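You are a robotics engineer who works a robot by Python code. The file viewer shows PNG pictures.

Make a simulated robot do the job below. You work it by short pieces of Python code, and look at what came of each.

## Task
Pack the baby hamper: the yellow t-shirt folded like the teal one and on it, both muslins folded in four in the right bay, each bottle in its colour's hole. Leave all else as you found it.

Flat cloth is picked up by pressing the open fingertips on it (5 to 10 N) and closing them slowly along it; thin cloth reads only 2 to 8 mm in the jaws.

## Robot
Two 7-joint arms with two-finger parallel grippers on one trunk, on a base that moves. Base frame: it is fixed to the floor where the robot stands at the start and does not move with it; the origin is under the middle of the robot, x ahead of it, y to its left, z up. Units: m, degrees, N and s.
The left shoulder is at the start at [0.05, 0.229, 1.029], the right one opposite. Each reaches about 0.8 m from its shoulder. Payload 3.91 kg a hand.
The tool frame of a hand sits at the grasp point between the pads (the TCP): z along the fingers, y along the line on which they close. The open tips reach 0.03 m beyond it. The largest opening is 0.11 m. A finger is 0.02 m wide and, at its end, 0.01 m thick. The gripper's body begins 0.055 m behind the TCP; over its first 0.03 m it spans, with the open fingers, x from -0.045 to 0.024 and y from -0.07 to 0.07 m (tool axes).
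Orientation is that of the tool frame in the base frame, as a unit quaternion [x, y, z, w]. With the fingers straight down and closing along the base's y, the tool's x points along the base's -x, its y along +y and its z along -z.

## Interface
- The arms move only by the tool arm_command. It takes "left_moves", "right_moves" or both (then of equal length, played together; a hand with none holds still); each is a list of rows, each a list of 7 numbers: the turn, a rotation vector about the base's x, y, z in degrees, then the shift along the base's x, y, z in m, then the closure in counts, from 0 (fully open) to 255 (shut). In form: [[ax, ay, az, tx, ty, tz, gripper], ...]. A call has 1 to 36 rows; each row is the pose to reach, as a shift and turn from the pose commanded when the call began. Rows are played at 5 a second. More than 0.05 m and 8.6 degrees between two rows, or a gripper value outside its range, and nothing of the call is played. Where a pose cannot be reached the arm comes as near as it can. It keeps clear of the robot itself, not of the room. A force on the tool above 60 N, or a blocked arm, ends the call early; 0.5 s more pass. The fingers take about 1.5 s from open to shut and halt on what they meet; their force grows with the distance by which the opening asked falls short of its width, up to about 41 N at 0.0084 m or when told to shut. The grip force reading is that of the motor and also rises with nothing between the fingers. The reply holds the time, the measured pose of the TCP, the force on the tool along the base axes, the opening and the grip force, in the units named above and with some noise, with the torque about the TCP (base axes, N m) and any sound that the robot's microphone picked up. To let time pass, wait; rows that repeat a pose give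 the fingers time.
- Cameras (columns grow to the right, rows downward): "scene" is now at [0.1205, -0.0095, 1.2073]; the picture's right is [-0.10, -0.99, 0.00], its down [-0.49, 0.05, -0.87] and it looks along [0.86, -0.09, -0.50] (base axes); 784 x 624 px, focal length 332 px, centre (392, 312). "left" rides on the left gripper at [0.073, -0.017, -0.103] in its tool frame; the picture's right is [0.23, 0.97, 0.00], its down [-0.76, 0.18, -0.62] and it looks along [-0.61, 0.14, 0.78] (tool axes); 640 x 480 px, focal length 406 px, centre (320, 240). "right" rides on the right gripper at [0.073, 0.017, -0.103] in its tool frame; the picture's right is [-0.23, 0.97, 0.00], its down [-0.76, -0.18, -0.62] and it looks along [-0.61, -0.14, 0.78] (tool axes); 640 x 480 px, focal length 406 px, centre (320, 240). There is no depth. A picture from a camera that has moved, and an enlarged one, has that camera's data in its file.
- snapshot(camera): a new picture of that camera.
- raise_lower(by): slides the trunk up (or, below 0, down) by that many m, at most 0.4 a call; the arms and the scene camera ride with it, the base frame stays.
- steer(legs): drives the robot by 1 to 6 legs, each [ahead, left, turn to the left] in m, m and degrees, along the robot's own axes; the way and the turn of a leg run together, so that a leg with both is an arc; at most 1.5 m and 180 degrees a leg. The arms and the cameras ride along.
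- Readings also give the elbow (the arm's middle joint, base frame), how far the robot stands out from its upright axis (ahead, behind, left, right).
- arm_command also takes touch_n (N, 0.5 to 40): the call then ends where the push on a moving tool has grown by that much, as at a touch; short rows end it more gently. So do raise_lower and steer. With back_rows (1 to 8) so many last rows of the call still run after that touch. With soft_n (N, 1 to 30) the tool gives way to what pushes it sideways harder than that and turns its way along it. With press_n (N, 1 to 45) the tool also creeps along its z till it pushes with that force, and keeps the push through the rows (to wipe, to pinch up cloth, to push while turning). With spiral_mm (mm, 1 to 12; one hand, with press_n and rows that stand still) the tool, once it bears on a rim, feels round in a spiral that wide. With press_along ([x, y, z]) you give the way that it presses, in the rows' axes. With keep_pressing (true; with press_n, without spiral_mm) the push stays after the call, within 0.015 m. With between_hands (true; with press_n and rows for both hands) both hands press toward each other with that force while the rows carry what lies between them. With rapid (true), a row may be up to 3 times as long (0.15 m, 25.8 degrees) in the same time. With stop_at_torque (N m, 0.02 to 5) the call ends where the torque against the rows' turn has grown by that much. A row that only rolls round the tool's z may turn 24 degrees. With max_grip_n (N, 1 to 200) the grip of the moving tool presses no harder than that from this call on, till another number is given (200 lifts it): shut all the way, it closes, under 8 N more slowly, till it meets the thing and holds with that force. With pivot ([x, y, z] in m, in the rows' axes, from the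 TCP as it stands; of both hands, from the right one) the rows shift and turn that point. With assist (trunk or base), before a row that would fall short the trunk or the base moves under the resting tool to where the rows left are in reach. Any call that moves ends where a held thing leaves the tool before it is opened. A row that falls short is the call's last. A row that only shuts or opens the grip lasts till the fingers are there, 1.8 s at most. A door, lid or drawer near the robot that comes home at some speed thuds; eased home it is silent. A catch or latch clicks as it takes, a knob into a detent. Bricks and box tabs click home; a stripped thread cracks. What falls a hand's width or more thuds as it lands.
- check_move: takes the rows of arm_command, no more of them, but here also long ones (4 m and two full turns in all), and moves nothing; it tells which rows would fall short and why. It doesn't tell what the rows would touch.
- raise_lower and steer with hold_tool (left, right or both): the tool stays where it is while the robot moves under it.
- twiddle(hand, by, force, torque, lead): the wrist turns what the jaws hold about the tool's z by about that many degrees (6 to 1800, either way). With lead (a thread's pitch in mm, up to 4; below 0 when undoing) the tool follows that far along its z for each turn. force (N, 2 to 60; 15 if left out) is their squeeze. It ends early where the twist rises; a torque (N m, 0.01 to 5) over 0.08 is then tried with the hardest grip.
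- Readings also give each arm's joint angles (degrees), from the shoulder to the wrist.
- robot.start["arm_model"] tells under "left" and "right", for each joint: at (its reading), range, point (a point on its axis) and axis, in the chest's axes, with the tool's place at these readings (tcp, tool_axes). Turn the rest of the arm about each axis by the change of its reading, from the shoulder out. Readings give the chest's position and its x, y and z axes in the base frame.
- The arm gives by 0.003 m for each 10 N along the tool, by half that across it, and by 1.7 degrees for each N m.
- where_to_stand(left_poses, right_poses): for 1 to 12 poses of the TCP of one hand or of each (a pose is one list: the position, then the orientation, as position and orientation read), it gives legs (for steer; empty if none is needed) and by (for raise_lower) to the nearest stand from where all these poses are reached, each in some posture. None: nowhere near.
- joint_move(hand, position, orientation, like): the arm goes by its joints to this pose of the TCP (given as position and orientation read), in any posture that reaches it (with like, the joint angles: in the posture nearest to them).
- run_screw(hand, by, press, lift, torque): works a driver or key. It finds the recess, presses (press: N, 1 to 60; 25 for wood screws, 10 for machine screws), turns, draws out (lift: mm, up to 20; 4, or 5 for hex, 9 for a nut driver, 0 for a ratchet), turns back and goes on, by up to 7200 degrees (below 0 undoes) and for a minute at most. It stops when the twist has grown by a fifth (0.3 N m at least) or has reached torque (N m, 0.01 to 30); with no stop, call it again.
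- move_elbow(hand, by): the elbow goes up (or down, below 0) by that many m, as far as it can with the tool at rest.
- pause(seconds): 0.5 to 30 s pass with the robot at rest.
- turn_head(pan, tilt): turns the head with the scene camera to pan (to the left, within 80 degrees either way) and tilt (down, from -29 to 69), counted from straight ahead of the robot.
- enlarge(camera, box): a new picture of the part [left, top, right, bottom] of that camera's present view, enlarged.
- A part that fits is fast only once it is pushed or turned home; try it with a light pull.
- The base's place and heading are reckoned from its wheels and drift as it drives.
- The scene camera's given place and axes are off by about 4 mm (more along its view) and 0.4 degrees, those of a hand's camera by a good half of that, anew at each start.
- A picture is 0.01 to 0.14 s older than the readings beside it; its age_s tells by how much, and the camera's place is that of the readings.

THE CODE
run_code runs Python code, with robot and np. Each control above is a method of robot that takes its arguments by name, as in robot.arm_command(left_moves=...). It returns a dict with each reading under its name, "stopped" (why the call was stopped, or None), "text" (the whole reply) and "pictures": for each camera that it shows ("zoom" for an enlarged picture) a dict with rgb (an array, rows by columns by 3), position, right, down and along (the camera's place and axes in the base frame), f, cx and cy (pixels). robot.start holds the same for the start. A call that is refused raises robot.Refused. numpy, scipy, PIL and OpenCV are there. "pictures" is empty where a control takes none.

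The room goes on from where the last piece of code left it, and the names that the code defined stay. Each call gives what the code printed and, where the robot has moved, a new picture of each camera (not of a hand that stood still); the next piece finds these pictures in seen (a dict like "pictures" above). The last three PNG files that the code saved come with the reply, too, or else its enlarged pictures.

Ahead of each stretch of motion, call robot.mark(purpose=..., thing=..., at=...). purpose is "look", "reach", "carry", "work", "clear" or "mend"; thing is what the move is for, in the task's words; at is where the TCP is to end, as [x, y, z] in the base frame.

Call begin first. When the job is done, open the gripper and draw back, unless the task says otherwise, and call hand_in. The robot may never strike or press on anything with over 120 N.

Request:
begin()

```text
The code runs in /workdir/runs/start0.
time: 0.0
left_position: [0.413, 0.0751, 1.0479]
left_orientation: [0.0, 1.0, 0.002, -0.002]
left_contact_force: [0.0, 0.0, 0.0]
left_wrist_torque: [0.0, 0.0, 0.0]
left_finger_gap: 0.11
left_gripper_force: 0.0
left_joint angles: [123.8, 25.5, -95.2, 93.6, -58.8, 97.8, -111.2]
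left_elbow: [0.2909, 0.3439, 1.1879]
right_position: [0.3665, -0.2409, 1.0063]
right_orientation: [0.0, 1.0, -0.004, -0.001]
right_contact_force: [0.0, 0.0, 0.0]
right_wrist_torque: [0.0, 0.0, 0.0]
right_finger_gap: 0.11
right_gripper_force: 0.1
right_joint angles: [131.5, 57.1, -106.5, 115.8, -62.3, 98.1, -122.7]
right_elbow: [0.1921, -0.4789, 1.148]
trunk travel left (down, up): [-0.249, 0.254]
robot x, y, heading: [0.0007, 0.0047, 0.4]
stands out: [0.46, 0.3, 0.4, 0.54]
chest position: [-0.0, 0.0, 1.0293]
chest axes: [[1.0, 0.0, 0.0], [0.0, 1.0, 0.0], [0.0, 0.0, 1.0]]
head pan, tilt: [-5.9, 29.7]
at 0 s; pictures: scene, right, left
```

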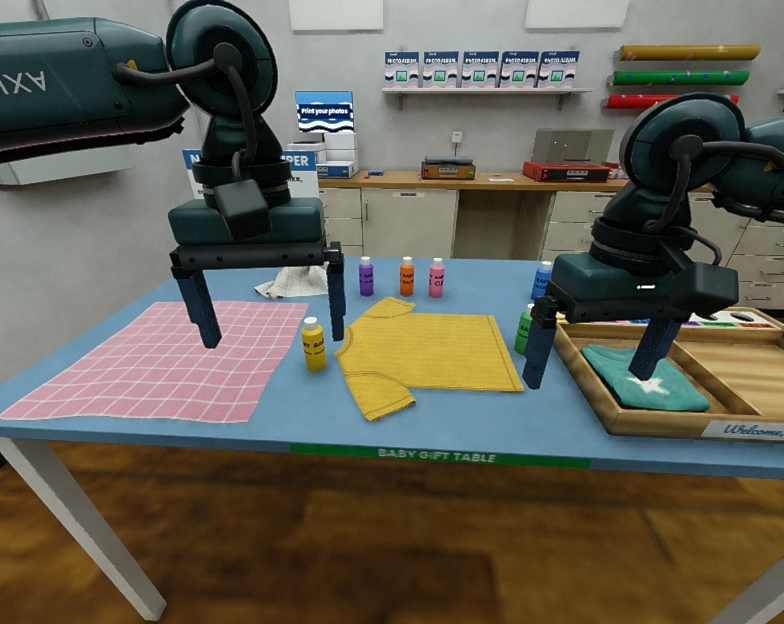

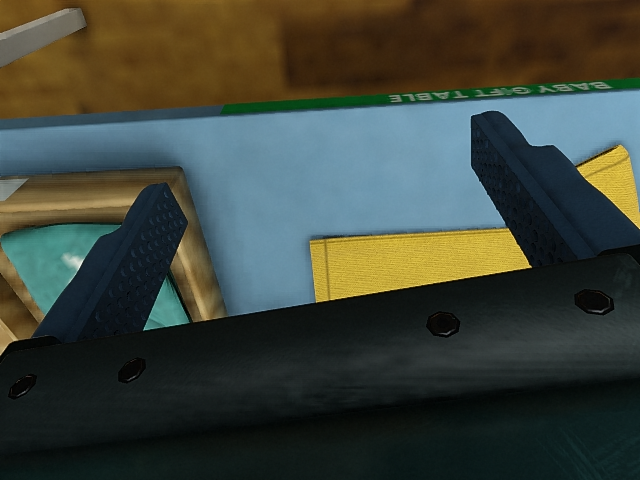

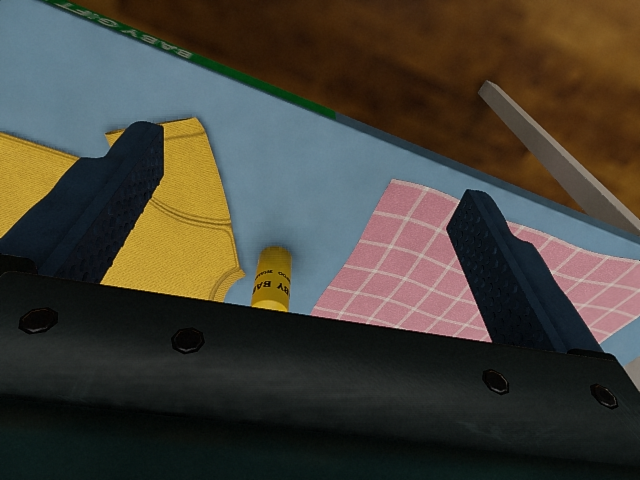

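```python
import json
print(robot.start.keys())
for k,v in robot.start.items():
    if k not in ('pictures','text'): print(k, v)
for c,p in robot.start['pictures'].items():
    print(c,{k:(v if k!='rgb' else v.shape) for k,v in p.items()})
r=robot.enlarge(camera='scene',box=[520,250,784,460])
print(r['text'])
r=robot.enlarge(camera='scene',box=[230,240,560,440])
print(r['text'])
```

```text
dict_keys(['stopped', 'text', 'time', 'left_position', 'left_orientation', 'left_contact_force', 'left_wrist_torque', 'left_finger_gap', 'left_gripper_force', 'left_joint angles', 'left_elbow', 'right_position', 'right_orientation', 'right_contact_force', 'right_wrist_torque', 'right_finger_gap', 'right_gripper_force', 'right_joint angles', 'right_elbow', 'trunk travel left (down, up)', 'robot x, y, heading', 'stands out', 'chest position', 'chest axes', 'head pan, tilt', 'pictures', 'arm_model'])
stopped None
time 0.0
left_position [0.413, 0.0751, 1.0479]
left_orientation [0.0, 1.0, 0.002, -0.002]
left_contact_force [0.0, 0.0, 0.0]
left_wrist_torque [0.0, 0.0, 0.0]
left_finger_gap 0.11
left_gripper_force 0.0
left_joint angles [123.8, 25.5, -95.2, 93.6, -58.8, 97.8, -111.2]
left_elbow [0.2909, 0.3439, 1.1879]
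right_position [0.3665, -0.2409, 1.0063]
right_orientation [0.0, 1.0, -0.004, -0.001]
right_contact_force [0.0, 0.0, 0.0]
right_wrist_torque [0.0, 0.0, 0.0]
right_finger_gap 0.11
right_gripper_force 0.1
right_joint angles [131.5, 57.1, -106.5, 115.8, -62.3, 98.1, -122.7]
right_elbow [0.1921, -0.4789, 1.148]
trunk travel left (down, up) [-0.249, 0.254]
robot x, y, heading [0.0007, 0.0047, 0.4]
stands out [0.46, 0.3, 0.4, 0.54]
chest position [-0.0, 0.0, 1.0293]
chest axes [[1.0, 0.0, 0.0], [0.0, 1.0, 0.0], [0.0, 0.0, 1.0]]
head pan, tilt [-5.9, 29.7]
arm_model {'left': {'at': [123.77, 25.46, -95.17, 93.57, -58.84, 97.8, -111.21], 'range': [[-66.0, 170.0], [-23.0, 147.0], [-147.0, 147.0], [2.0, 144.0], [-164.0, 164.0], [-115.0, 115.0], [-172.0, 172.0]], 'point': [[0.05, 0.1646, 0.0], [0.05, 0.229, 0.0], [0.1198, 0.269, 0.0467], [0.2908, 0.3443, 0.1589], [0.3407, 0.263, 0.1817], [0.4138, 0.0744, 0.2085], [0.4136, 0.0746, 0.1535]], 'axis': [[0.0, -1.0, 0.0], [-0.5559, 0.0, 0.8313], [-0.7506, -0.4298, -0.5019], [0.5214, 0.0814, -0.8494], [-0.3584, 0.9243, -0.1314], [0.9324, 0.3613, -0.0021], [0.0035, -0.0033, 1.0]], 'slides': [False, False, False, False, False, False, False], 'tcp': [0.4131, 0.0751, 0.0185], 'tool_axes': [[-1.0, 0.0006, 0.0035], [0.0006, 1.0, 0.0033], [-0.0035, 0.0033, -1.0]]}, 'right': {'at': [131.5, 57.06, -106.51, 115.76, -62.33, 98.06, -122.7], 'range': [[-66.0, 170.0], [-23.0, 147.0], [-147.0, 147.0], [2.0, 144.0], [-164.0, 164.0], [-115.0, 115.0], [-172.0, 172.0]], 'point': [[0.05, -0.1646, 0.0], [0.05, -0.229, 0.0], [0.0879, -0.3071, 0.0335], [0.1921, -0.4787, 0.1181], [0.2577, -0.4092, 0.14], [0.3669, -0.239, 0.1669], [0.3668, -0.2395, 0.1119]], 'axis': [[0.0, -1.0, 0.0], [0.6627, 0.0, -0.7489], [0.4072, -0.8392, 0.3603], [-0.4567, 0.1545, 0.8761], [0.5353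, 0.8343, 0.1319], [-0.8414, 0.5405, -0.0039], [-0.0013, -0.0092, -1.0]], 'slides': [False, False, False, False, False, False, False], 'tcp': [0.3666, -0.2408, -0.023], 'tool_axes': [[-1.0, 0.0002, 0.0013], [0.0002, 1.0, -0.0092], [-0.0013, -0.0092, -1.0]]}}
scene {'position': array([ 0.1205, -0.0095,  1.2073]), 'right': array([-0.1033, -0.9946,  0.    ]), 'down': array([-0.4929,  0.0512, -0.8686]), 'along': array([ 0.8639, -0.0897, -0.4956]), 'f': 331.9, 'cx': 392.0, 'cy': 312.0, 'age_s': 0.046, 'rgb': (624, 784, 3)}
right {'position': array([ 0.2941, -0.2232,  1.109 ]), 'right': array([ 0.2276,  0.9738, -0.0088]), 'down': array([ 0.7617, -0.1723,  0.6246]), 'along': array([ 0.6067, -0.1488, -0.7808]), 'f': 406.3, 'cx': 320.0, 'cy': 240.0, 'age_s': 0.05, 'rgb': (480, 640, 3)}
left {'position': array([0.3409, 0.0569, 1.1508]), 'right': array([-0.2263,  0.9741,  0.0038]), 'down': array([0.7632, 0.1749, 0.622 ]), 'along': array([ 0.6052,  0.1437, -0.783 ]), 'f': 406.3, 'cx': 320.0, 'cy': 240.0, 'age_s': 0.025, 'rgb': (480, 640, 3)}
2.97 times; it has an f, cx and cy of its own
2.38 times; it has an f, cx and cy of its own
at 0 s; pictures: 002_zoom.png, 003_zoom.png
```

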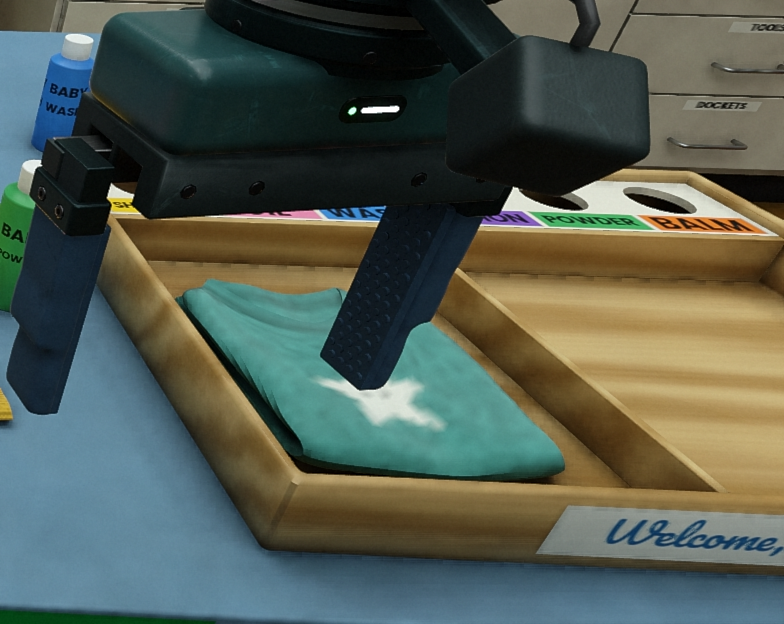

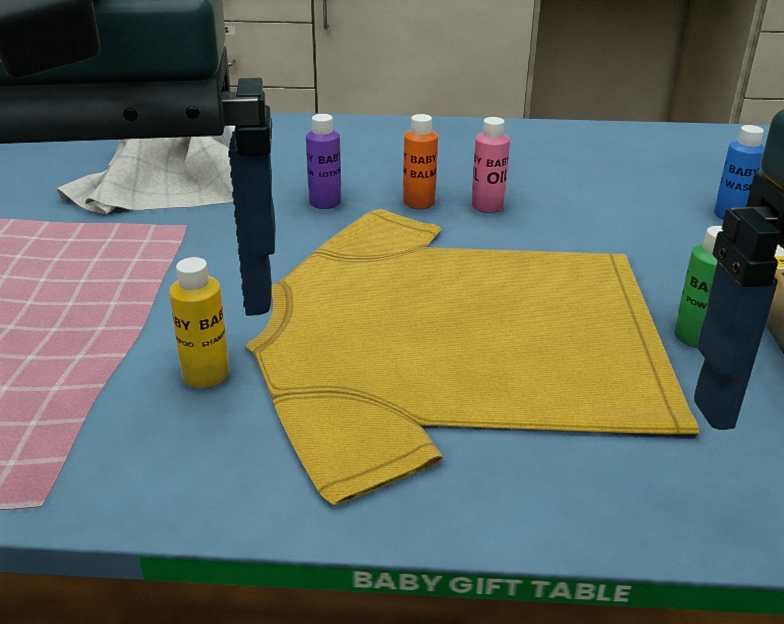

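```python
from PIL import Image
import numpy as np, cv2
from scipy.spatial.transform import Rotation as R
P={}
P['s0']=robot.start['pictures']['scene'];P['l0']=robot.start['pictures']['left'];P['r0']=robot.start['pictures']['right']
def ray(p,u,v):
    d=np.array(p['along'])+np.array(p['right'])*(u-p['cx'])/p['f']+np.array(p['down'])*(v-p['cy'])/p['f']
    return np.array(p['position']),d/np.linalg.norm(d)
def onz(p,u,v,z):
    o,d=ray(p,u,v);return o+d*(z-o[2])/d[2]
def tri(obs):
    A=np.zeros((3,3));b=np.zeros(3)
    rs=[ray(*o) for o in obs]
    for o,d in rs:
        M=np.eye(3)-np.outer(d,d);A+=M;b+=M@o
    x=np.linalg.solve(A,b)
    return x,[round(float(np.linalg.norm(np.cross(x-o,d))),4) for o,d in rs]
def proj(p,X):
    d=np.array(X)-np.array(p['position'])
    z=d@np.array(p['along'])
    return np.stack([p['cx']+p['f']*(d@np.array(p['right']))/z,p['cy']+p['f']*(d@np.array(p['down']))/z],-1)
np.set_printoptions(precision=4,suppress=True)
print(tri([(P['s0'],523,391.5),(P['r0'],310,238)]))
print(tri([(P['s0'],370,421),(P['l0'],197,117),(P['r0'],623,144)]))
print(tri([(P['s0'],247,422),(P['l0'],392,179)]))
print(tri([(P['s0'],415.5,402),(P['l0'],105,133)]))
r=robot.enlarge(camera='scene',box=[200,230,380,340])
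robot.mark(purpose='look',thing='hamper',at=[0.3665,-0.2409,1.0063])
r=robot.turn_head(pan=-42,tilt=38)
print(r['text'])
P['s1']=robot.snapshot(camera='scene')['pictures']['scene']
```

```text
(array([ 0.5464, -0.2949,  0.7803]), [0.0015, 0.0015])
(array([ 0.4984, -0.015 ,  0.7938]), [0.0026, 0.0053, 0.0029])
(array([0.5344, 0.1865, 0.773 ]), [0.0045, 0.0045])
(array([ 0.5358, -0.0966,  0.7918]), [0.0047, 0.0047])
time: 1.4
left_position: [0.4131, 0.0751, 1.0479]
left_orientation: [0.0, 1.0, 0.002, -0.002]
left_contact_force: [0.0, 0.0, 0.0]
left_wrist_torque: [0.0, 0.01, 0.0]
left_finger_gap: 0.11
left_gripper_force: 0.0
left_joint angles: [123.8, 25.5, -95.2, 93.6, -58.8, 97.8, -111.2]
left_elbow: [0.2909, 0.3439, 1.1879]
right_position: [0.3665, -0.2409, 1.0063]
right_orientation: [0.0, 1.0, -0.004, -0.001]
right_contact_force: [0.0, 0.0, 0.1]
right_wrist_torque: [0.0, 0.01, 0.0]
right_finger_gap: 0.11
right_gripper_force: 0.1
right_joint angles: [131.5, 57.1, -106.5, 115.8, -62.3, 98.1, -122.7]
right_elbow: [0.1921, -0.4789, 1.148]
trunk travel left (down, up): [-0.249, 0.254]
robot x, y, heading: [0.0007, 0.0047, 0.4]
stands out: [0.46, 0.3, 0.4, 0.54]
chest position: [-0.0, 0.0, 1.0293]
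chest axes: [[1.0, 0.0, 0.0], [0.0, 1.0, 0.0], [0.0, 0.0, 1.0]]
head pan, tilt: [-41.9, 38.1]
at 1 s; pictures: scene, 004_zoom.png
```

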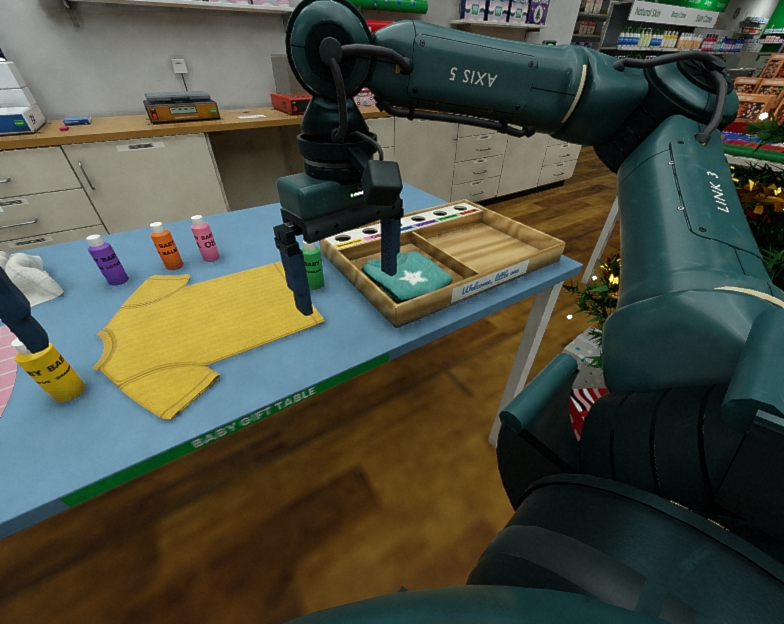

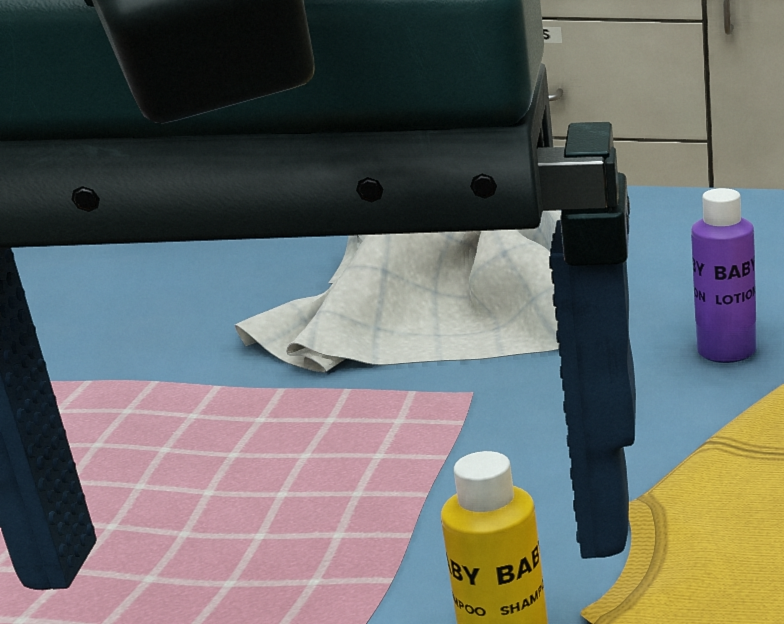

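```python
r=robot.enlarge(camera='scene',box=[310,170,580,340]);P['z1']=r['pictures']['zoom']
r=robot.enlarge(camera='scene',box=[345,235,475,320]);P['z2']=r['pictures']['zoom']
r=robot.enlarge(camera='scene',box=[320,185,500,265]);P['z3']=r['pictures']['zoom']
print(P['s1']['position'])
```

```text
[ 0.0943 -0.0583  1.1942]
at 1 s; pictures: 008_zoom.png, 009_zoom.png, 010_zoom.png
```

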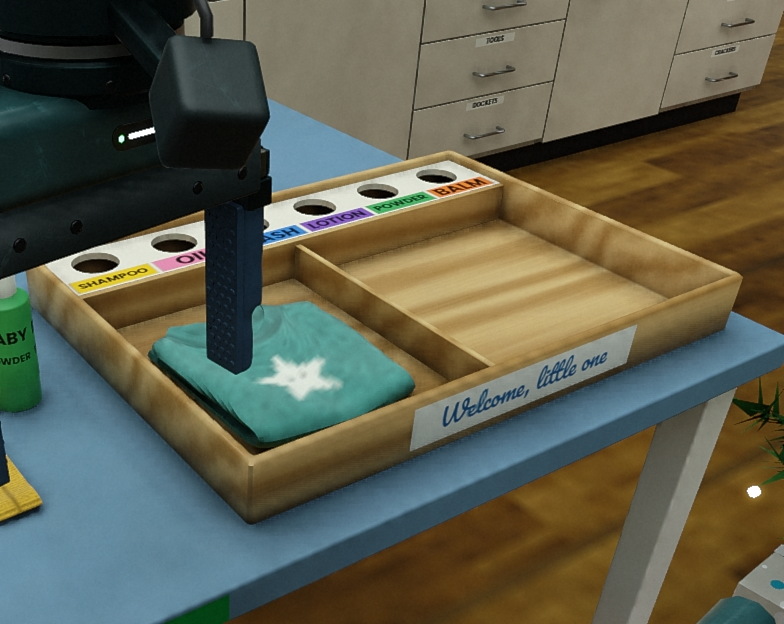

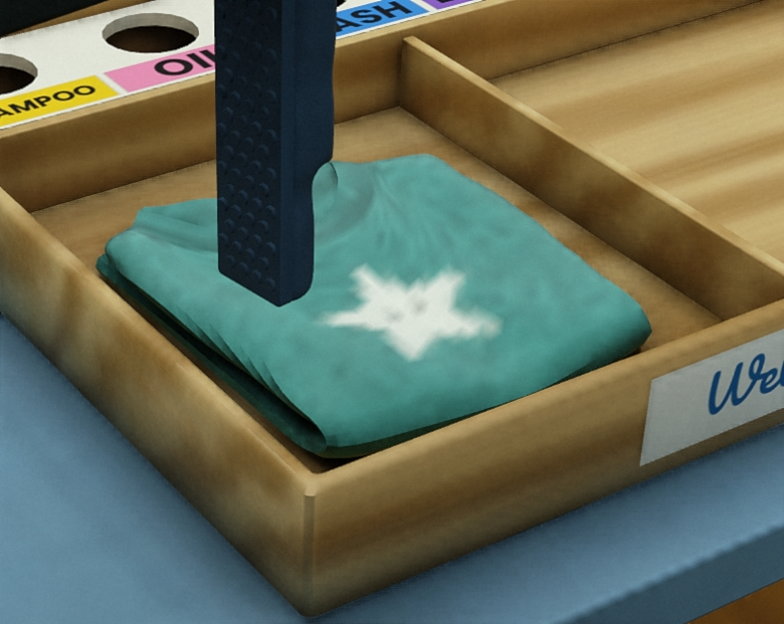

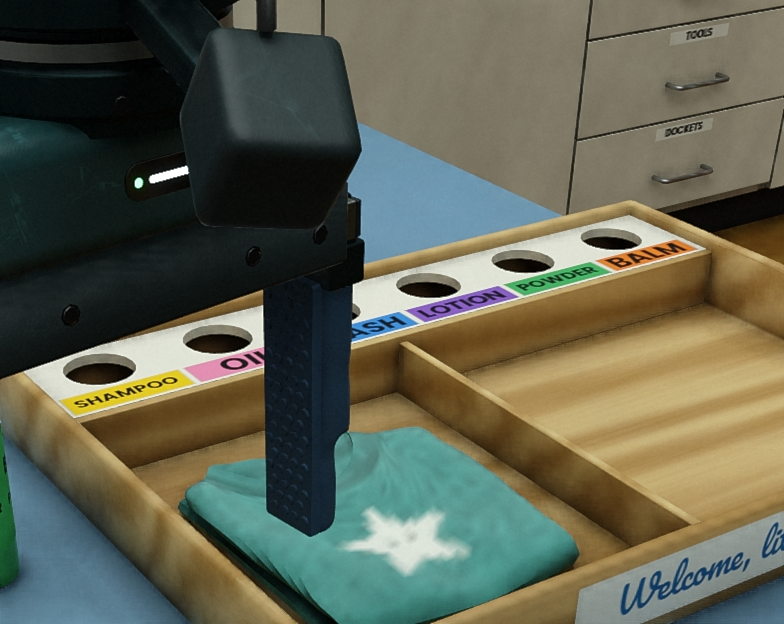

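```python
robot.mark(purpose='look',thing='muslins',at=[0.413,0.0751,1.0479])
r=robot.turn_head(pan=28,tilt=36)
P['s2']=robot.snapshot(camera='scene')['pictures']['scene']
print(P['s2']['position'])
def ortho(p,z,x0,x1,y0,y1,res=0.001,grid=0.05,name=None):
    # image: up = +x, left = +y
    xs=np.arange(x1,x0,-res);ys=np.arange(y1,y0,-res)
    X,Y=np.meshgrid(xs,ys,indexing='ij')
    W=np.stack([X,Y,np.full_like(X,z)],-1)
    uv=proj(p,W).astype(np.float32)
    dep=(W-np.array(p['position']))@np.array(p['along'])
    uv[dep<=0]=-10
    im=cv2.remap(np.ascontiguousarray(p['rgb']),uv[...,0],uv[...,1],cv2.INTER_CUBIC)
    if grid:
        ov=im.copy()
        for x in np.arange(np.ceil(x0/grid)*grid,x1,grid):
            i=int(round((x1-x)/res));cv2.line(ov,(0,i),(im.shape[1],i),(255,255,255),1)
        for y in np.arange(np.ceil(y0/grid)*grid,y1,grid):
            j=int(round((y1-y)/res));cv2.line(ov,(j,0),(j,im.shape[0]),(255,255,255),1)
        im=cv2.addWeighted(im,0.7,ov,0.3,0)
        for x in np.arange(np.ceil(x0/grid)*grid,x1,grid):
            i=int(round((x1-x)/res));cv2.putText(im,f'{x:.2f}',(2,i-2),0,0.38,(255,0,0),1,cv2.LINE_AA)
        for y in np.arange(np.ceil(y0/grid)*grid,y1,grid):
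            j=int(round((y1-y)/res));cv2.putText(im,f'{y:.2f}',(j-14,12),0,0.38,(255,0,0),1,cv2.LINE_AA)
    if name: Image.fromarray(im).save(name)
    return im
ortho(P['s0'],0.78,0.4,1.2,-0.95,0.75,res=0.00125,grid=0.1,name='o0.png')
ortho(P['s1'],0.78,0.4,1.2,-0.95,0.75,res=0.00125,grid=0.1,name='o1.png')
ortho(P['s2'],0.78,0.4,1.2,-0.95,0.75,res=0.00125,grid=0.1,name='o2.png');
```

```text
[0.1075 0.0414 1.1973]
at 3 s; pictures: scene, o0.png, o1.png, o2.png
```

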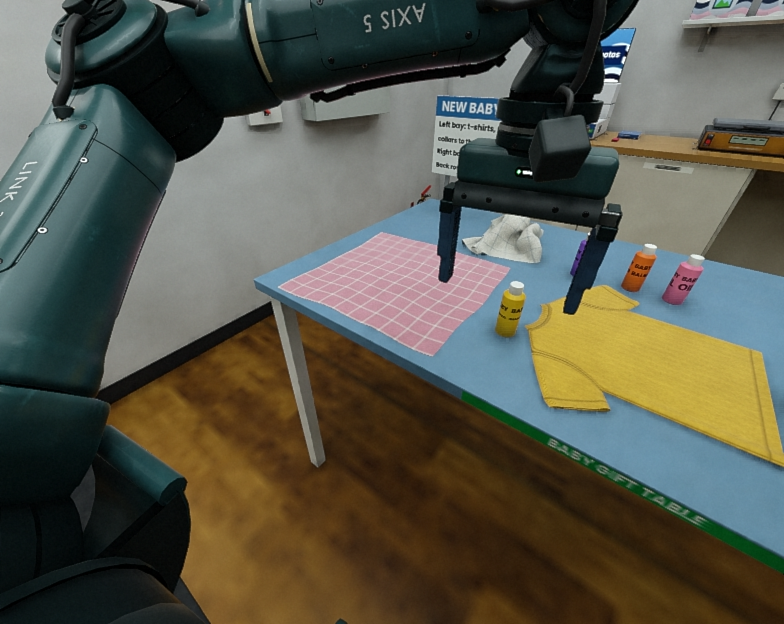

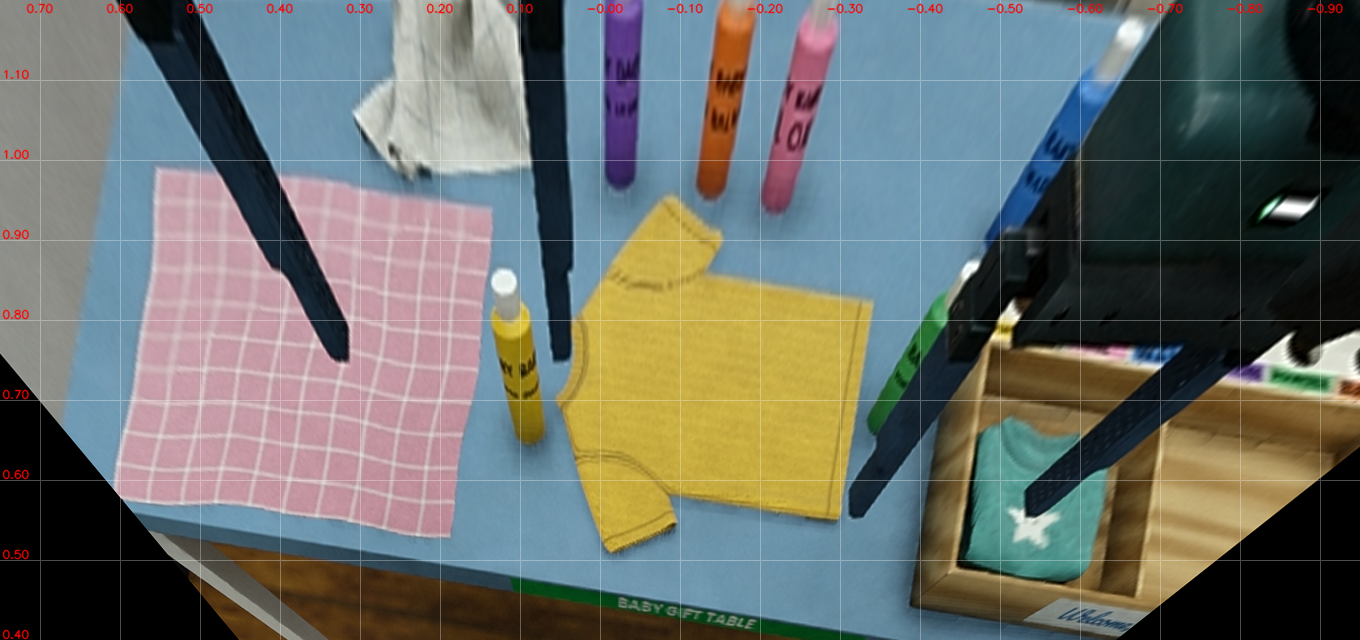

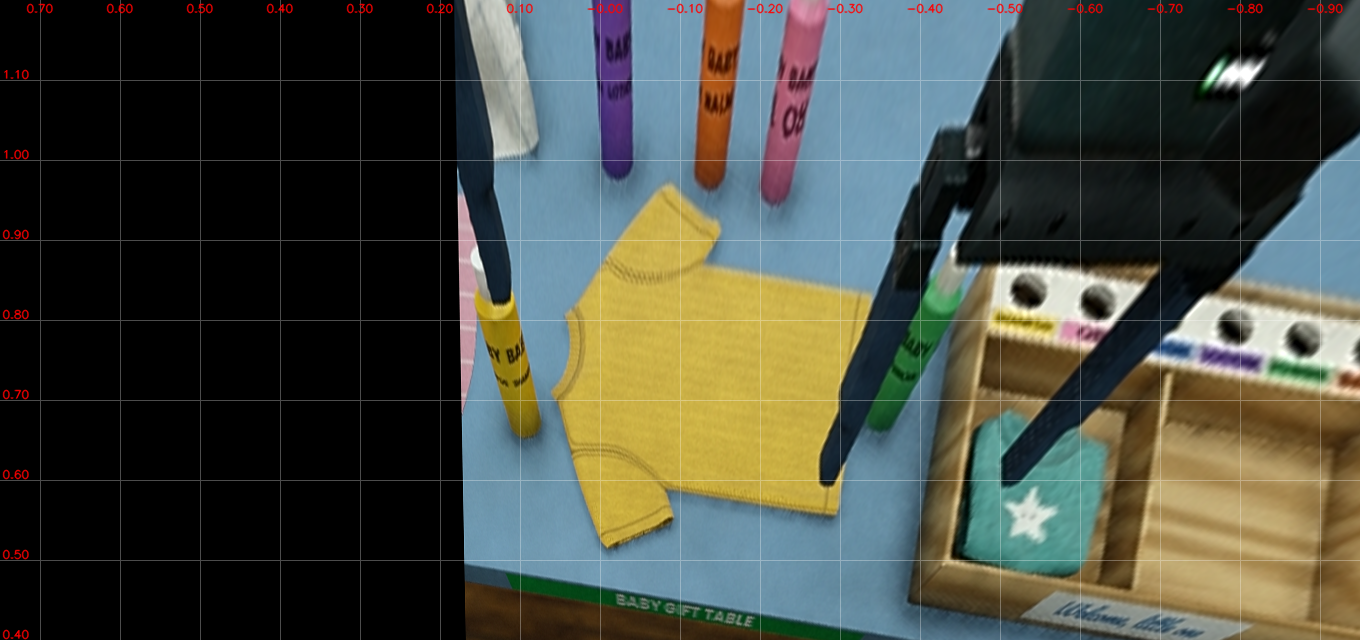

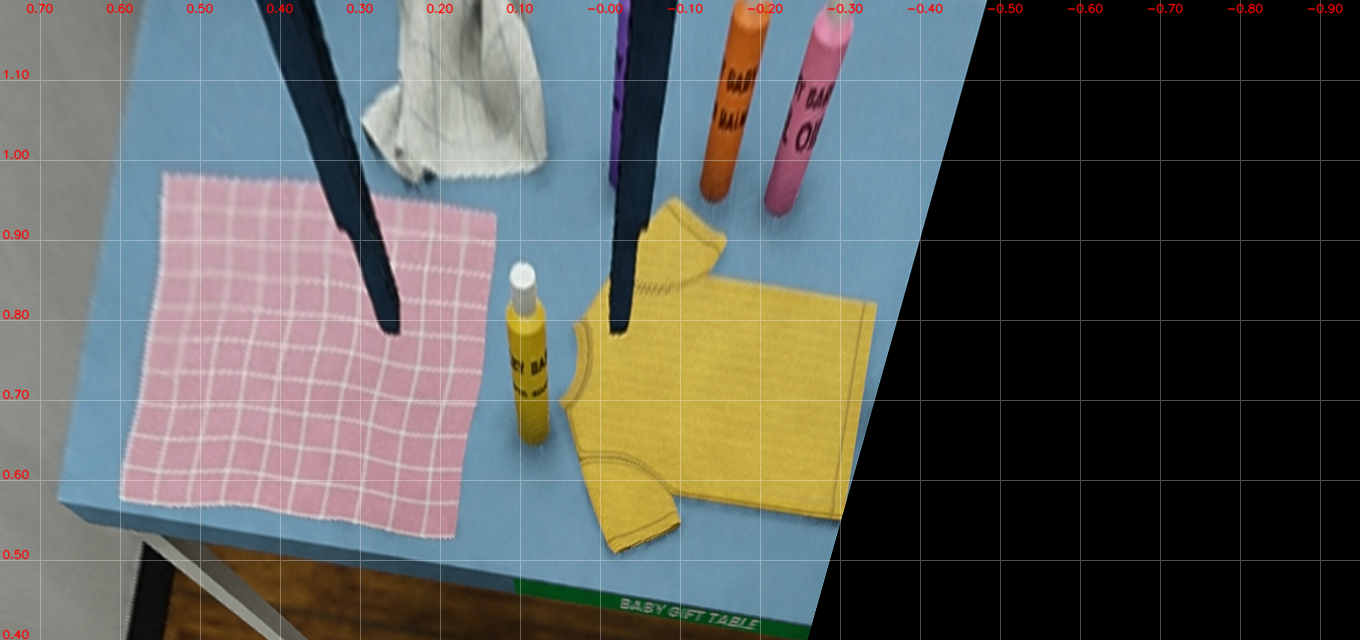

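```python
r=robot.enlarge(camera='scene',box=[410,80,560,200]);P['z4']=r['pictures']['zoom']
r=robot.enlarge(camera='scene',box=[440,180,580,290]);P['z5']=r['pictures']['zoom']
r=robot.enlarge(camera='scene',box=[260,200,540,380]);P['z6']=r['pictures']['zoom']
```

```text
at 3 s; pictures: 014_zoom.png, 015_zoom.png, 016_zoom.png
```

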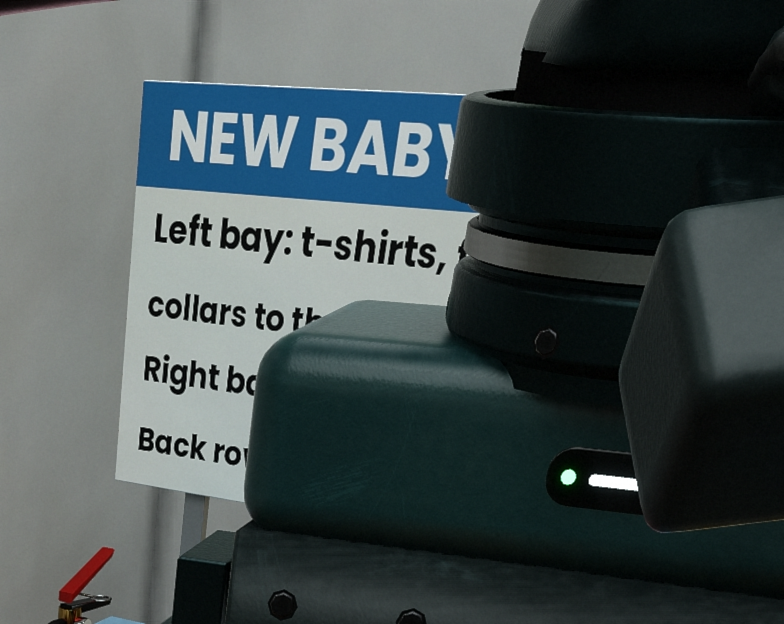

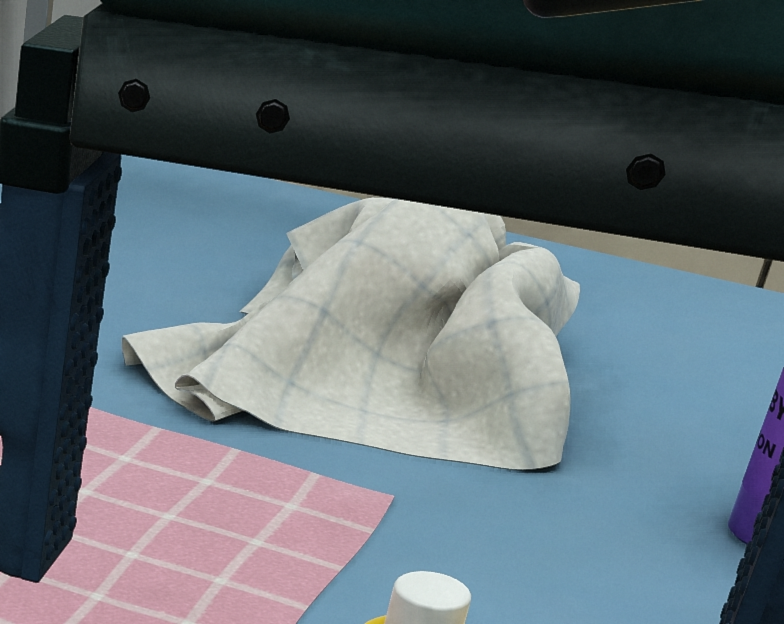

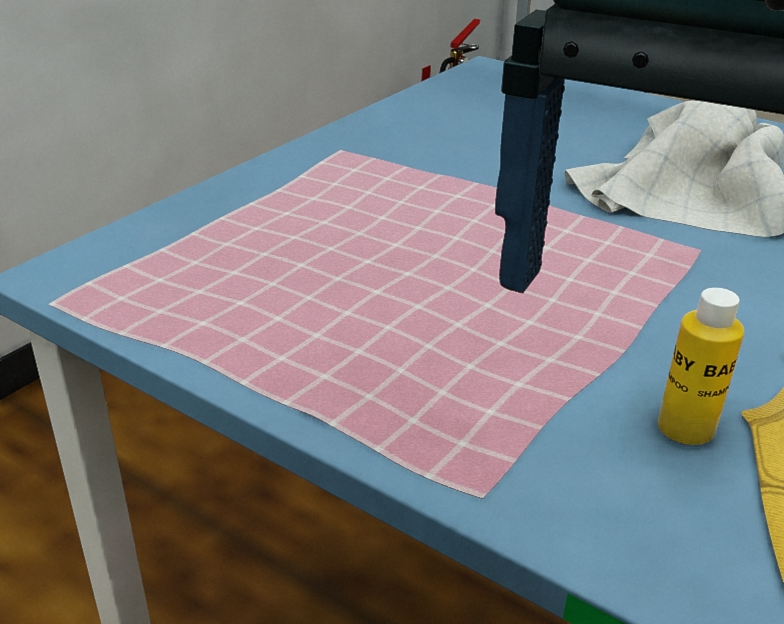

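```python
robot.mark(purpose='look',thing='table edge',at=[0.413,0.0751,1.0479])
r=robot.turn_head(pan=-5,tilt=66)
P['s3']=robot.snapshot(camera='scene')['pictures']['scene']
print(P['s3']['position'])
q=[0,1,0,0]
print(robot.where_to_stand(left_poses=[[0.92,-0.11,0.81]+q,[0.53,-0.05,0.81]+q],right_poses=[[0.81,-0.32,0.81]+q,[0.57,-0.28,0.81]+q])['text'])
print(robot.where_to_stand(left_poses=[[1.1,0.2,0.85]+q])['text'])
print(robot.where_to_stand(left_poses=[[0.98,-0.025,0.85]+q])['text'])
```

```text
[ 0.0891 -0.0053  1.1576]
legs: None
by: None
legs: [[0.3, 0.3, 0.0], [0.0, 0.0, -90.0]]
by: 0.0
legs: [[0.225, -0.075, 0.0], [0.0, 0.0, -60.0]]
by: 0.0
at 5 s; pictures: scene
```

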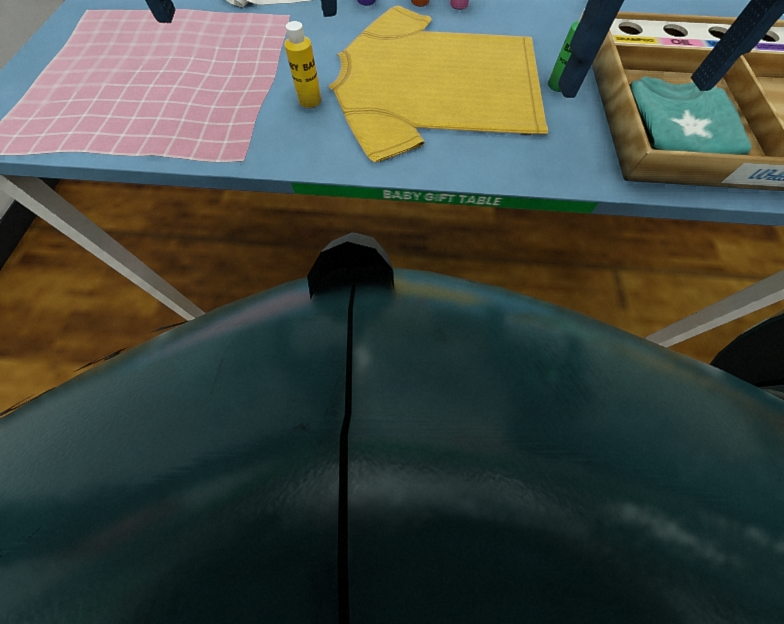

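```python
from scipy.optimize import least_squares
AM=robot.start['arm_model']
def fk(side,q,full=False):
    m=AM[side];T=np.eye(4);pts=[]
    for i in range(7):
        a=np.array(m['axis'][i]);a/=np.linalg.norm(a);p=np.array(m['point'][i])
        pts.append(T[:3,:3]@p+T[:3,3])
        Rm=R.from_rotvec(a*np.radians(q[i]-m['at'][i])).as_matrix()
        Ti=np.eye(4);Ti[:3,:3]=Rm;Ti[:3,3]=p-Rm@p
        T=T@Ti
    tcp=T[:3,:3]@np.array(m['tcp'])+T[:3,3]
    Rt=T[:3,:3]@np.array(m['tool_axes']).T
    return (tcp,Rt,pts) if full else (tcp,Rt)
for s in ['left','right']:
    m=AM[s];p=np.array(m['point'])
    print(np.linalg.norm(p[3]-p[1]),np.linalg.norm(p[5]-p[3]),np.linalg.norm(np.array(m['tcp'])-p[5]))
    for e in [2,10,20,30,60,90,120,144]:
        q=list(m['at']);q[3]=e
        t,Rt,pts=fk(s,q,True);print(e,round(np.linalg.norm(pts[5]-pts[1]),3),end='; ')
    print()
# table edge
for k,pts in [('s0',[(0,428),(290,444),(590,457),(783,464)]),('s2',[(255,279),(465,393),(783,556)]),('s3',[(10,163),(292,183),(598,202),(780,211)]),('s1',[(0,526),(62,497),(388,352),(583,264)])]:
    print(k,[onz(P[k],u,v,0.78)[:2].round(3).tolist() for u,v in pts])
print('back',[onz(P['s0'],u,v,0.78)[:2].round(3).tolist() for u,v in [(350,256),(540,260)]],onz(P['s2'],430,199,0.78),onz(P['s1'],410,184,0.78))
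TH=np.radians(-9.3)
def Rtool(yaw,tilt=0,roll=0):
    # yaw: heading (deg) of the way the camera looks; tilt: fingers lean toward that heading
    return R.from_euler('z',yaw,degrees=True)*R.from_euler('x',roll,degrees=True)*R.from_euler('y',-tilt,degrees=True)*R.from_quat([0,1,0,0])
U=np.array([np.cos(TH),np.sin(TH),0]);V=np.array([-np.sin(TH),np.cos(TH),0])
def T2B(u,v,z): return (u+0.458)*U+v*V+np.array([0,0,z])
for uu in [0.3,0.34,0.38,0.42,0.46,0.5,0.54]:
    qq=Rtool(-9.3).as_quat().tolist()
    print(uu,robot.where_to_stand(left_poses=[T2B(uu,0.229,0.81).tolist()+qq],right_poses=[T2B(uu,-0.229,0.81).tolist()+qq])['text'].replace('\n',' '))
```

```text
0.3106894591066778 0.30072440872001066 0.1900025789298661
2 0.611; 10 0.611; 20 0.608; 30 0.6; 60 0.548; 90 0.46; 120 0.34; 144 0.227; 
0.310628572414065 0.30065357140735915 0.18990876757011507
2 0.611; 10 0.611; 20 0.608; 30 0.6; 60 0.548; 90 0.46; 120 0.34; 144 0.227; 
s0 [[0.556, 0.58], [0.476, 0.111], [0.407, -0.332], [0.368, -0.602]]
s2 [[0.577, 0.674], [0.474, 0.104], [0.419, -0.264]]
s3 [[0.561, 0.55], [0.482, 0.111], [0.405, -0.335], [0.366, -0.591]]
s1 [[0.492, 0.17], [0.484, 0.116], [0.408, -0.33], [0.315, -0.893]]
back [[1.296, 0.024], [1.184, -0.653]] [1.3646 0.5359 0.78  ] [ 1.0562 -1.0178  0.78  ]
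0.3 legs: [[0.3, 0.0, 0.0]] by: 0.0
0.34 legs: [[0.3, 0.0, 0.0]] by: 0.0
0.38 legs: [[0.3, -0.075, 0.0], [0.0, 0.0, -15.0]] by: 0.0
0.42 legs: [[0.3, -0.075, 0.0], [0.0, 0.0, -15.0]] by: 0.0
0.46 legs: None by: None
0.5 legs: None by: None
0.54 legs: None by: None
at 5 s; pictures: scene
```

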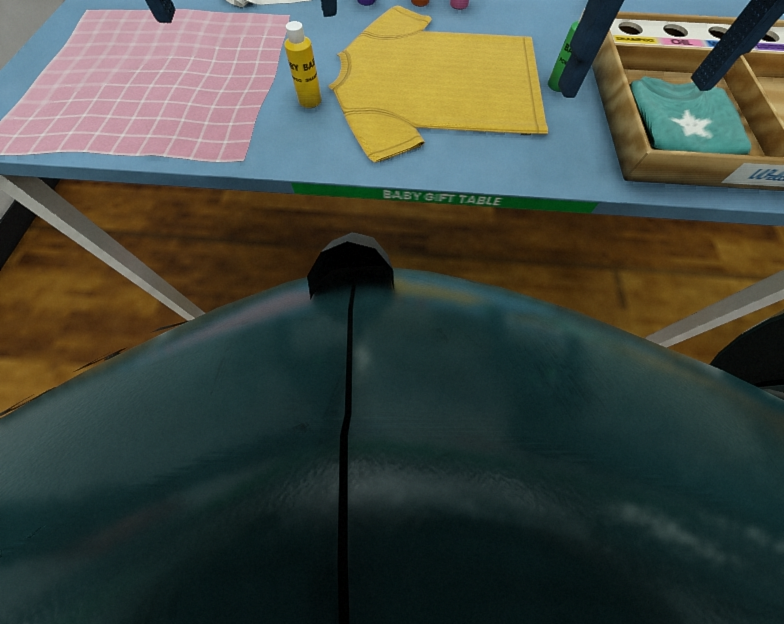

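```python
qq=Rtool(-9.3).as_quat().tolist()
for vv in [-0.1,-0.25]:
  for uu in [0.42,0.46,0.5]:
    print(vv,uu,robot.where_to_stand(left_poses=[T2B(uu,vv+0.229,0.81).tolist()+qq],right_poses=[T2B(uu,vv-0.229,0.81).tolist()+qq])['text'].replace('\n',' '))
qq=Rtool(180).as_quat().tolist()
print(robot.where_to_stand(left_poses=[[-0.9,-0.2,0.9]+qq],right_poses=[[-0.9,0.2,0.9]+qq])['text'])
qq=Rtool(90).as_quat().tolist()
print(robot.where_to_stand(left_poses=[[-0.2,1.1,0.9]+qq],right_poses=[[0.2,1.1,0.9]+qq])['text'])
print(robot.where_to_stand(left_poses=[[-0.2,0.9,0.9]+qq],right_poses=[[0.2,0.9,0.9]+qq])['text'])
print(robot.check_move(left_moves=[[0,0,0,0.5,0,-0.2,0]])['text'])
print(robot.check_move(left_moves=[[0,0,0,-0.2,0,-0.2,0]])['text'])
print(robot.check_move(left_moves=[[0,0,0,-0.25,0,-0.3,0]])['text'])
```

```text
-0.1 0.42 legs: [[0.3, -0.075, 0.0], [0.0, 0.0, -15.0]] by: 0.0
-0.1 0.46 legs: None by: None
-0.1 0.5 legs: None by: None
-0.25 0.42 legs: [[0.225, -0.375, 0.0], [0.0, 0.0, -15.0]] by: 0.0
-0.25 0.46 legs: None by: None
-0.25 0.5 legs: None by: None
legs: [[-1.125, 0.0, 0.0]]
by: 0.0
legs: [[0.0, 0.975, 0.0]]
by: 0.1
legs: [[0.0, 0.75, 0.0]]
by: 0.0
left hand would fall short: row 1 (row 1: the arm is stretched; short by 0.307 m and 0.0 degrees; no clear posture reaches the last pose from here; it does with the base 0.45 m ahead and 0.0 to the left; with assist the robot looks for a place from which the rows are in reach)
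left hand would fall short: row 1 (row 1: the arm would meet the robot's body; short by 0.043 m and 0.0 degrees; the last pose is in reach with the trunk moved by 0.15 m; with assist the robot looks for a place from which the rows are in reach)
left hand would fall short: row 1 (row 1: the arm would meet the robot's body; short by 0.125 m and 0.0 degrees; no clear posture reaches the last pose from here; it does with the base -0.071 m ahead and 0.071 to the left; it does with the tool turned by [0.0, 30.0, 0.0] degrees about the base axes; with assist the robot looks for a place from which the rows are in reach)
at 5 s; pictures: scene
```

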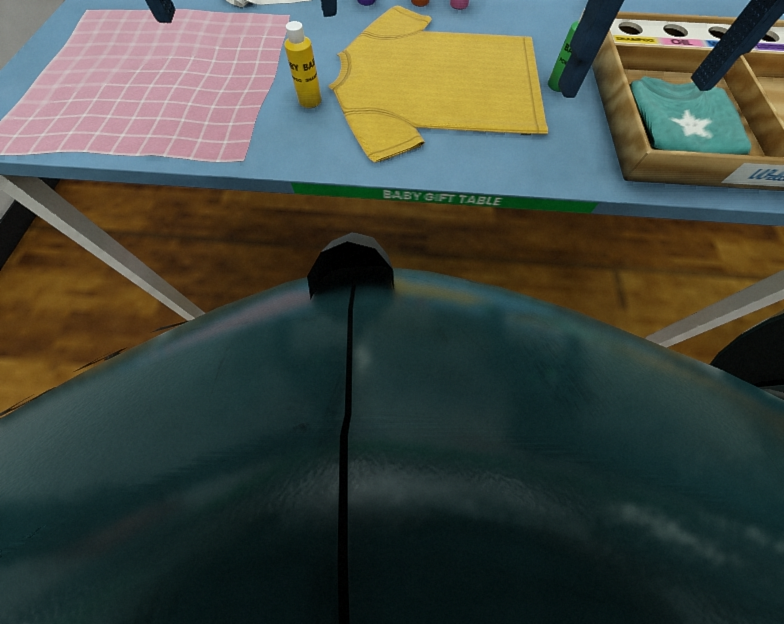

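```python
def B2T(p): p=np.array(p);return np.array([p[...,0]*U[0]+p[...,1]*U[1]-0.458,p[...,0]*V[0]+p[...,1]*V[1],p[...,2]]).T
print('legs',B2T(onz(P['s2'],318,465,0)),B2T(onz(P['s0'],152,618,0)),B2T(onz(P['s1'],496,446,0)))
def height(p,base,top):
    o,d=ray(p,*top);t=((base[:2]-o[:2])@d[:2])/(d[:2]@d[:2]);return (o+t*d)[2]
# yellow bottle in z6
b=onz(P['z6'],688,428,0.78);print(B2T(b),height(P['z6'],b,(720,297))-0.78,height(P['z6'],b,(713,322))-0.78, np.linalg.norm(onz(P['z6'],659,424,0.78)-onz(P['z6'],718,433,0.78)))
r=robot.enlarge(camera='scene',box=[520,0,784,210]);P['z7']=r['pictures']['zoom']
r=robot.enlarge(camera='scene',box=[280,0,580,200]);P['z8']=r['pictures']['zoom']
# hamper corners
print('bottom FL',B2T(onz(P['z1'],250,523,0.78)))
b=onz(P['z1'],250,523,0.78);print('rim',height(P['z1'],b,(250,460)))
for n,uv in dict(FL=(250,458),FR=(743,274),BR=(451,151),h1=(96,263),h2=(174,243),h4=(315,207),h5=(378,191),h6=(437,176),divb=(298,246),divf=(494,366)).items():
    print(n,B2T(onz(P['z1'],*uv,0.835)))
```

```text
legs [0.0055 0.6839 0.    ] [0.0056 0.7049 0.    ] [ 0.0083 -0.7503  0.    ]
[0.1815 0.1865 0.78  ] 0.10762242779597364 0.08857049234201986 0.040117073080606414
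bottom FL [ 0.0449 -0.3077  0.78  ]
rim 0.8318677856512344
FL [ 0.0434 -0.3062  0.835 ]
FR [ 0.0359 -0.7886  0.835 ]
BR [ 0.384  -0.7844  0.835 ]
h1 [ 0.343  -0.3466  0.835 ]
h2 [ 0.3422 -0.4218  0.835 ]
h4 [ 0.3401 -0.5731  0.835 ]
h5 [ 0.3389 -0.6482  0.835 ]
h6 [ 0.3377 -0.7233  0.835 ]
divb [ 0.2785 -0.5098  0.835 ]
divf [ 0.0411 -0.5114  0.835 ]
at 5 s; pictures: 044_zoom.png, 045_zoom.png
```

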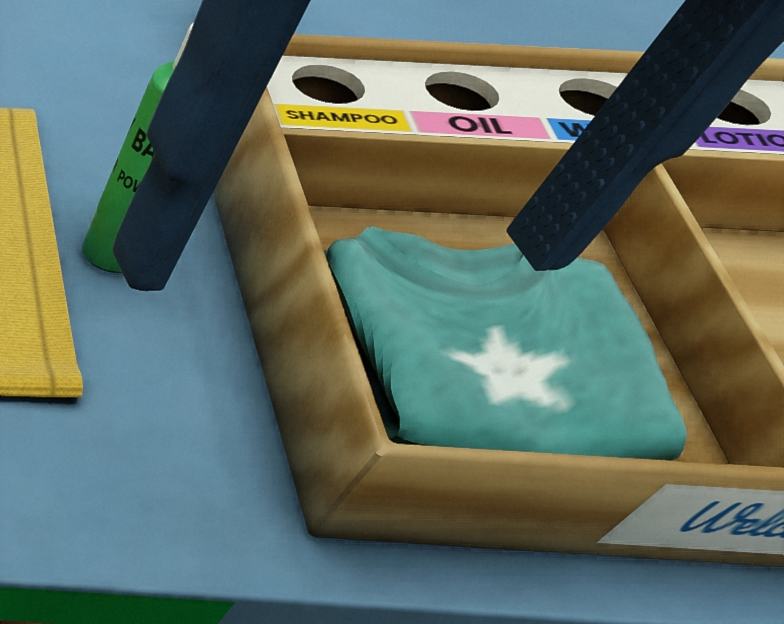

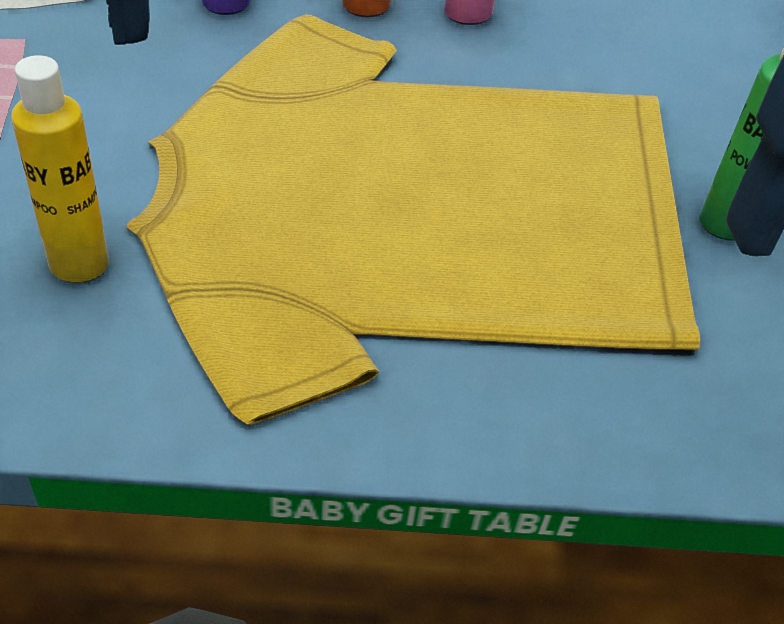

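```python
S={}
def upd(r):
    for k,v in r.items():
        if k not in ('pictures','text'): S[k]=v
    return r
def brief(r=None):
    if r is not None: upd(r)
    print('t',S['time'],'stopped',S.get('stopped'))
    for s in ['left','right']:
        print(s,'T',B2T(S[s+'_position']).round(4),'F',S[s+'_contact_force'],'gap',S[s+'_finger_gap'],'gf',S[s+'_gripper_force'],'q',S[s+'_joint angles'])
    print('base',S['robot x, y, heading'],'chest',S['chest position'],B2T(S['chest position']).round(3))
def snap(name,cam='scene'):
    r=upd(robot.snapshot(camera=cam));P[name]=r['pictures'][cam];return P[name]
def zoom(name,box,cam='scene'):
    r=robot.enlarge(camera=cam,box=box);P[name]=r['pictures']['zoom'];return P[name]
robot.mark(purpose='reach',thing='yellow and green bottles',at=T2B(0.17,-0.36,1.1).tolist())
r=upd(robot.raise_lower(by=0.10))
r=robot.steer(legs=[[0.25,-0.145,-9.3]])
print(r['text']);upd(r)
r=upd(robot.turn_head(pan=0,tilt=45))
snap('a0');brief()
```

```text
time: 8.6
left_position: [0.6513, -0.1628, 1.1479]
left_orientation: [0.085, 0.996, 0.002, -0.002]
left_contact_force: [0.1, 0.0, 0.2]
left_wrist_torque: [-0.01, 0.0, 0.0]
left_finger_gap: 0.11
left_gripper_force: 0.1
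left_joint angles: [123.7, 25.4, -95.1, 93.5, -58.9, 97.9, -111.2]
left_elbow: [0.5761, 0.123, 1.2879]
right_position: [0.5524, -0.4661, 1.1062]
right_orientation: [0.084, 0.996, -0.004, -0.001]
right_contact_force: [-0.1, -0.2, 0.0]
right_wrist_torque: [0.02, -0.01, 0.0]
right_finger_gap: 0.11
right_gripper_force: 0.0
right_joint angles: [131.4, 57.1, -106.4, 115.8, -62.4, 98.1, -122.7]
right_elbow: [0.3399, -0.671, 1.247]
trunk travel left (down, up): [-0.349, 0.154]
robot x, y, heading: [0.233, -0.1697, -9.6]
stands out: [0.46, 0.3, 0.4, 0.55]
chest position: [0.2312, -0.1671, 1.1294]
chest axes: [[0.9857, -0.1683, -0.0003], [0.1683, 0.9857, 0.0002], [0.0002, -0.0002, 1.0]]
head pan, tilt: [-5.0, 66.0]
t 9.9 stopped None
left T [ 0.2114 -0.0555  1.148 ] F [0.1, 0.0, 0.3] gap 0.11 gf 0.1 q [123.7, 25.4, -95.1, 93.5, -58.9, 97.9, -111.2]
right T [ 0.1628 -0.3708  1.1064] F [-0.1, 0.0, 0.0] gap 0.11 gf 0.1 q [131.4, 57.0, -106.4, 115.7, -62.3, 98.1, -122.7]
base [0.2334, -0.1701, -9.6] chest [0.2314, -0.1673, 1.1294] [-0.203 -0.128  1.129]
at 10 s; pictures: scene, right, left
```

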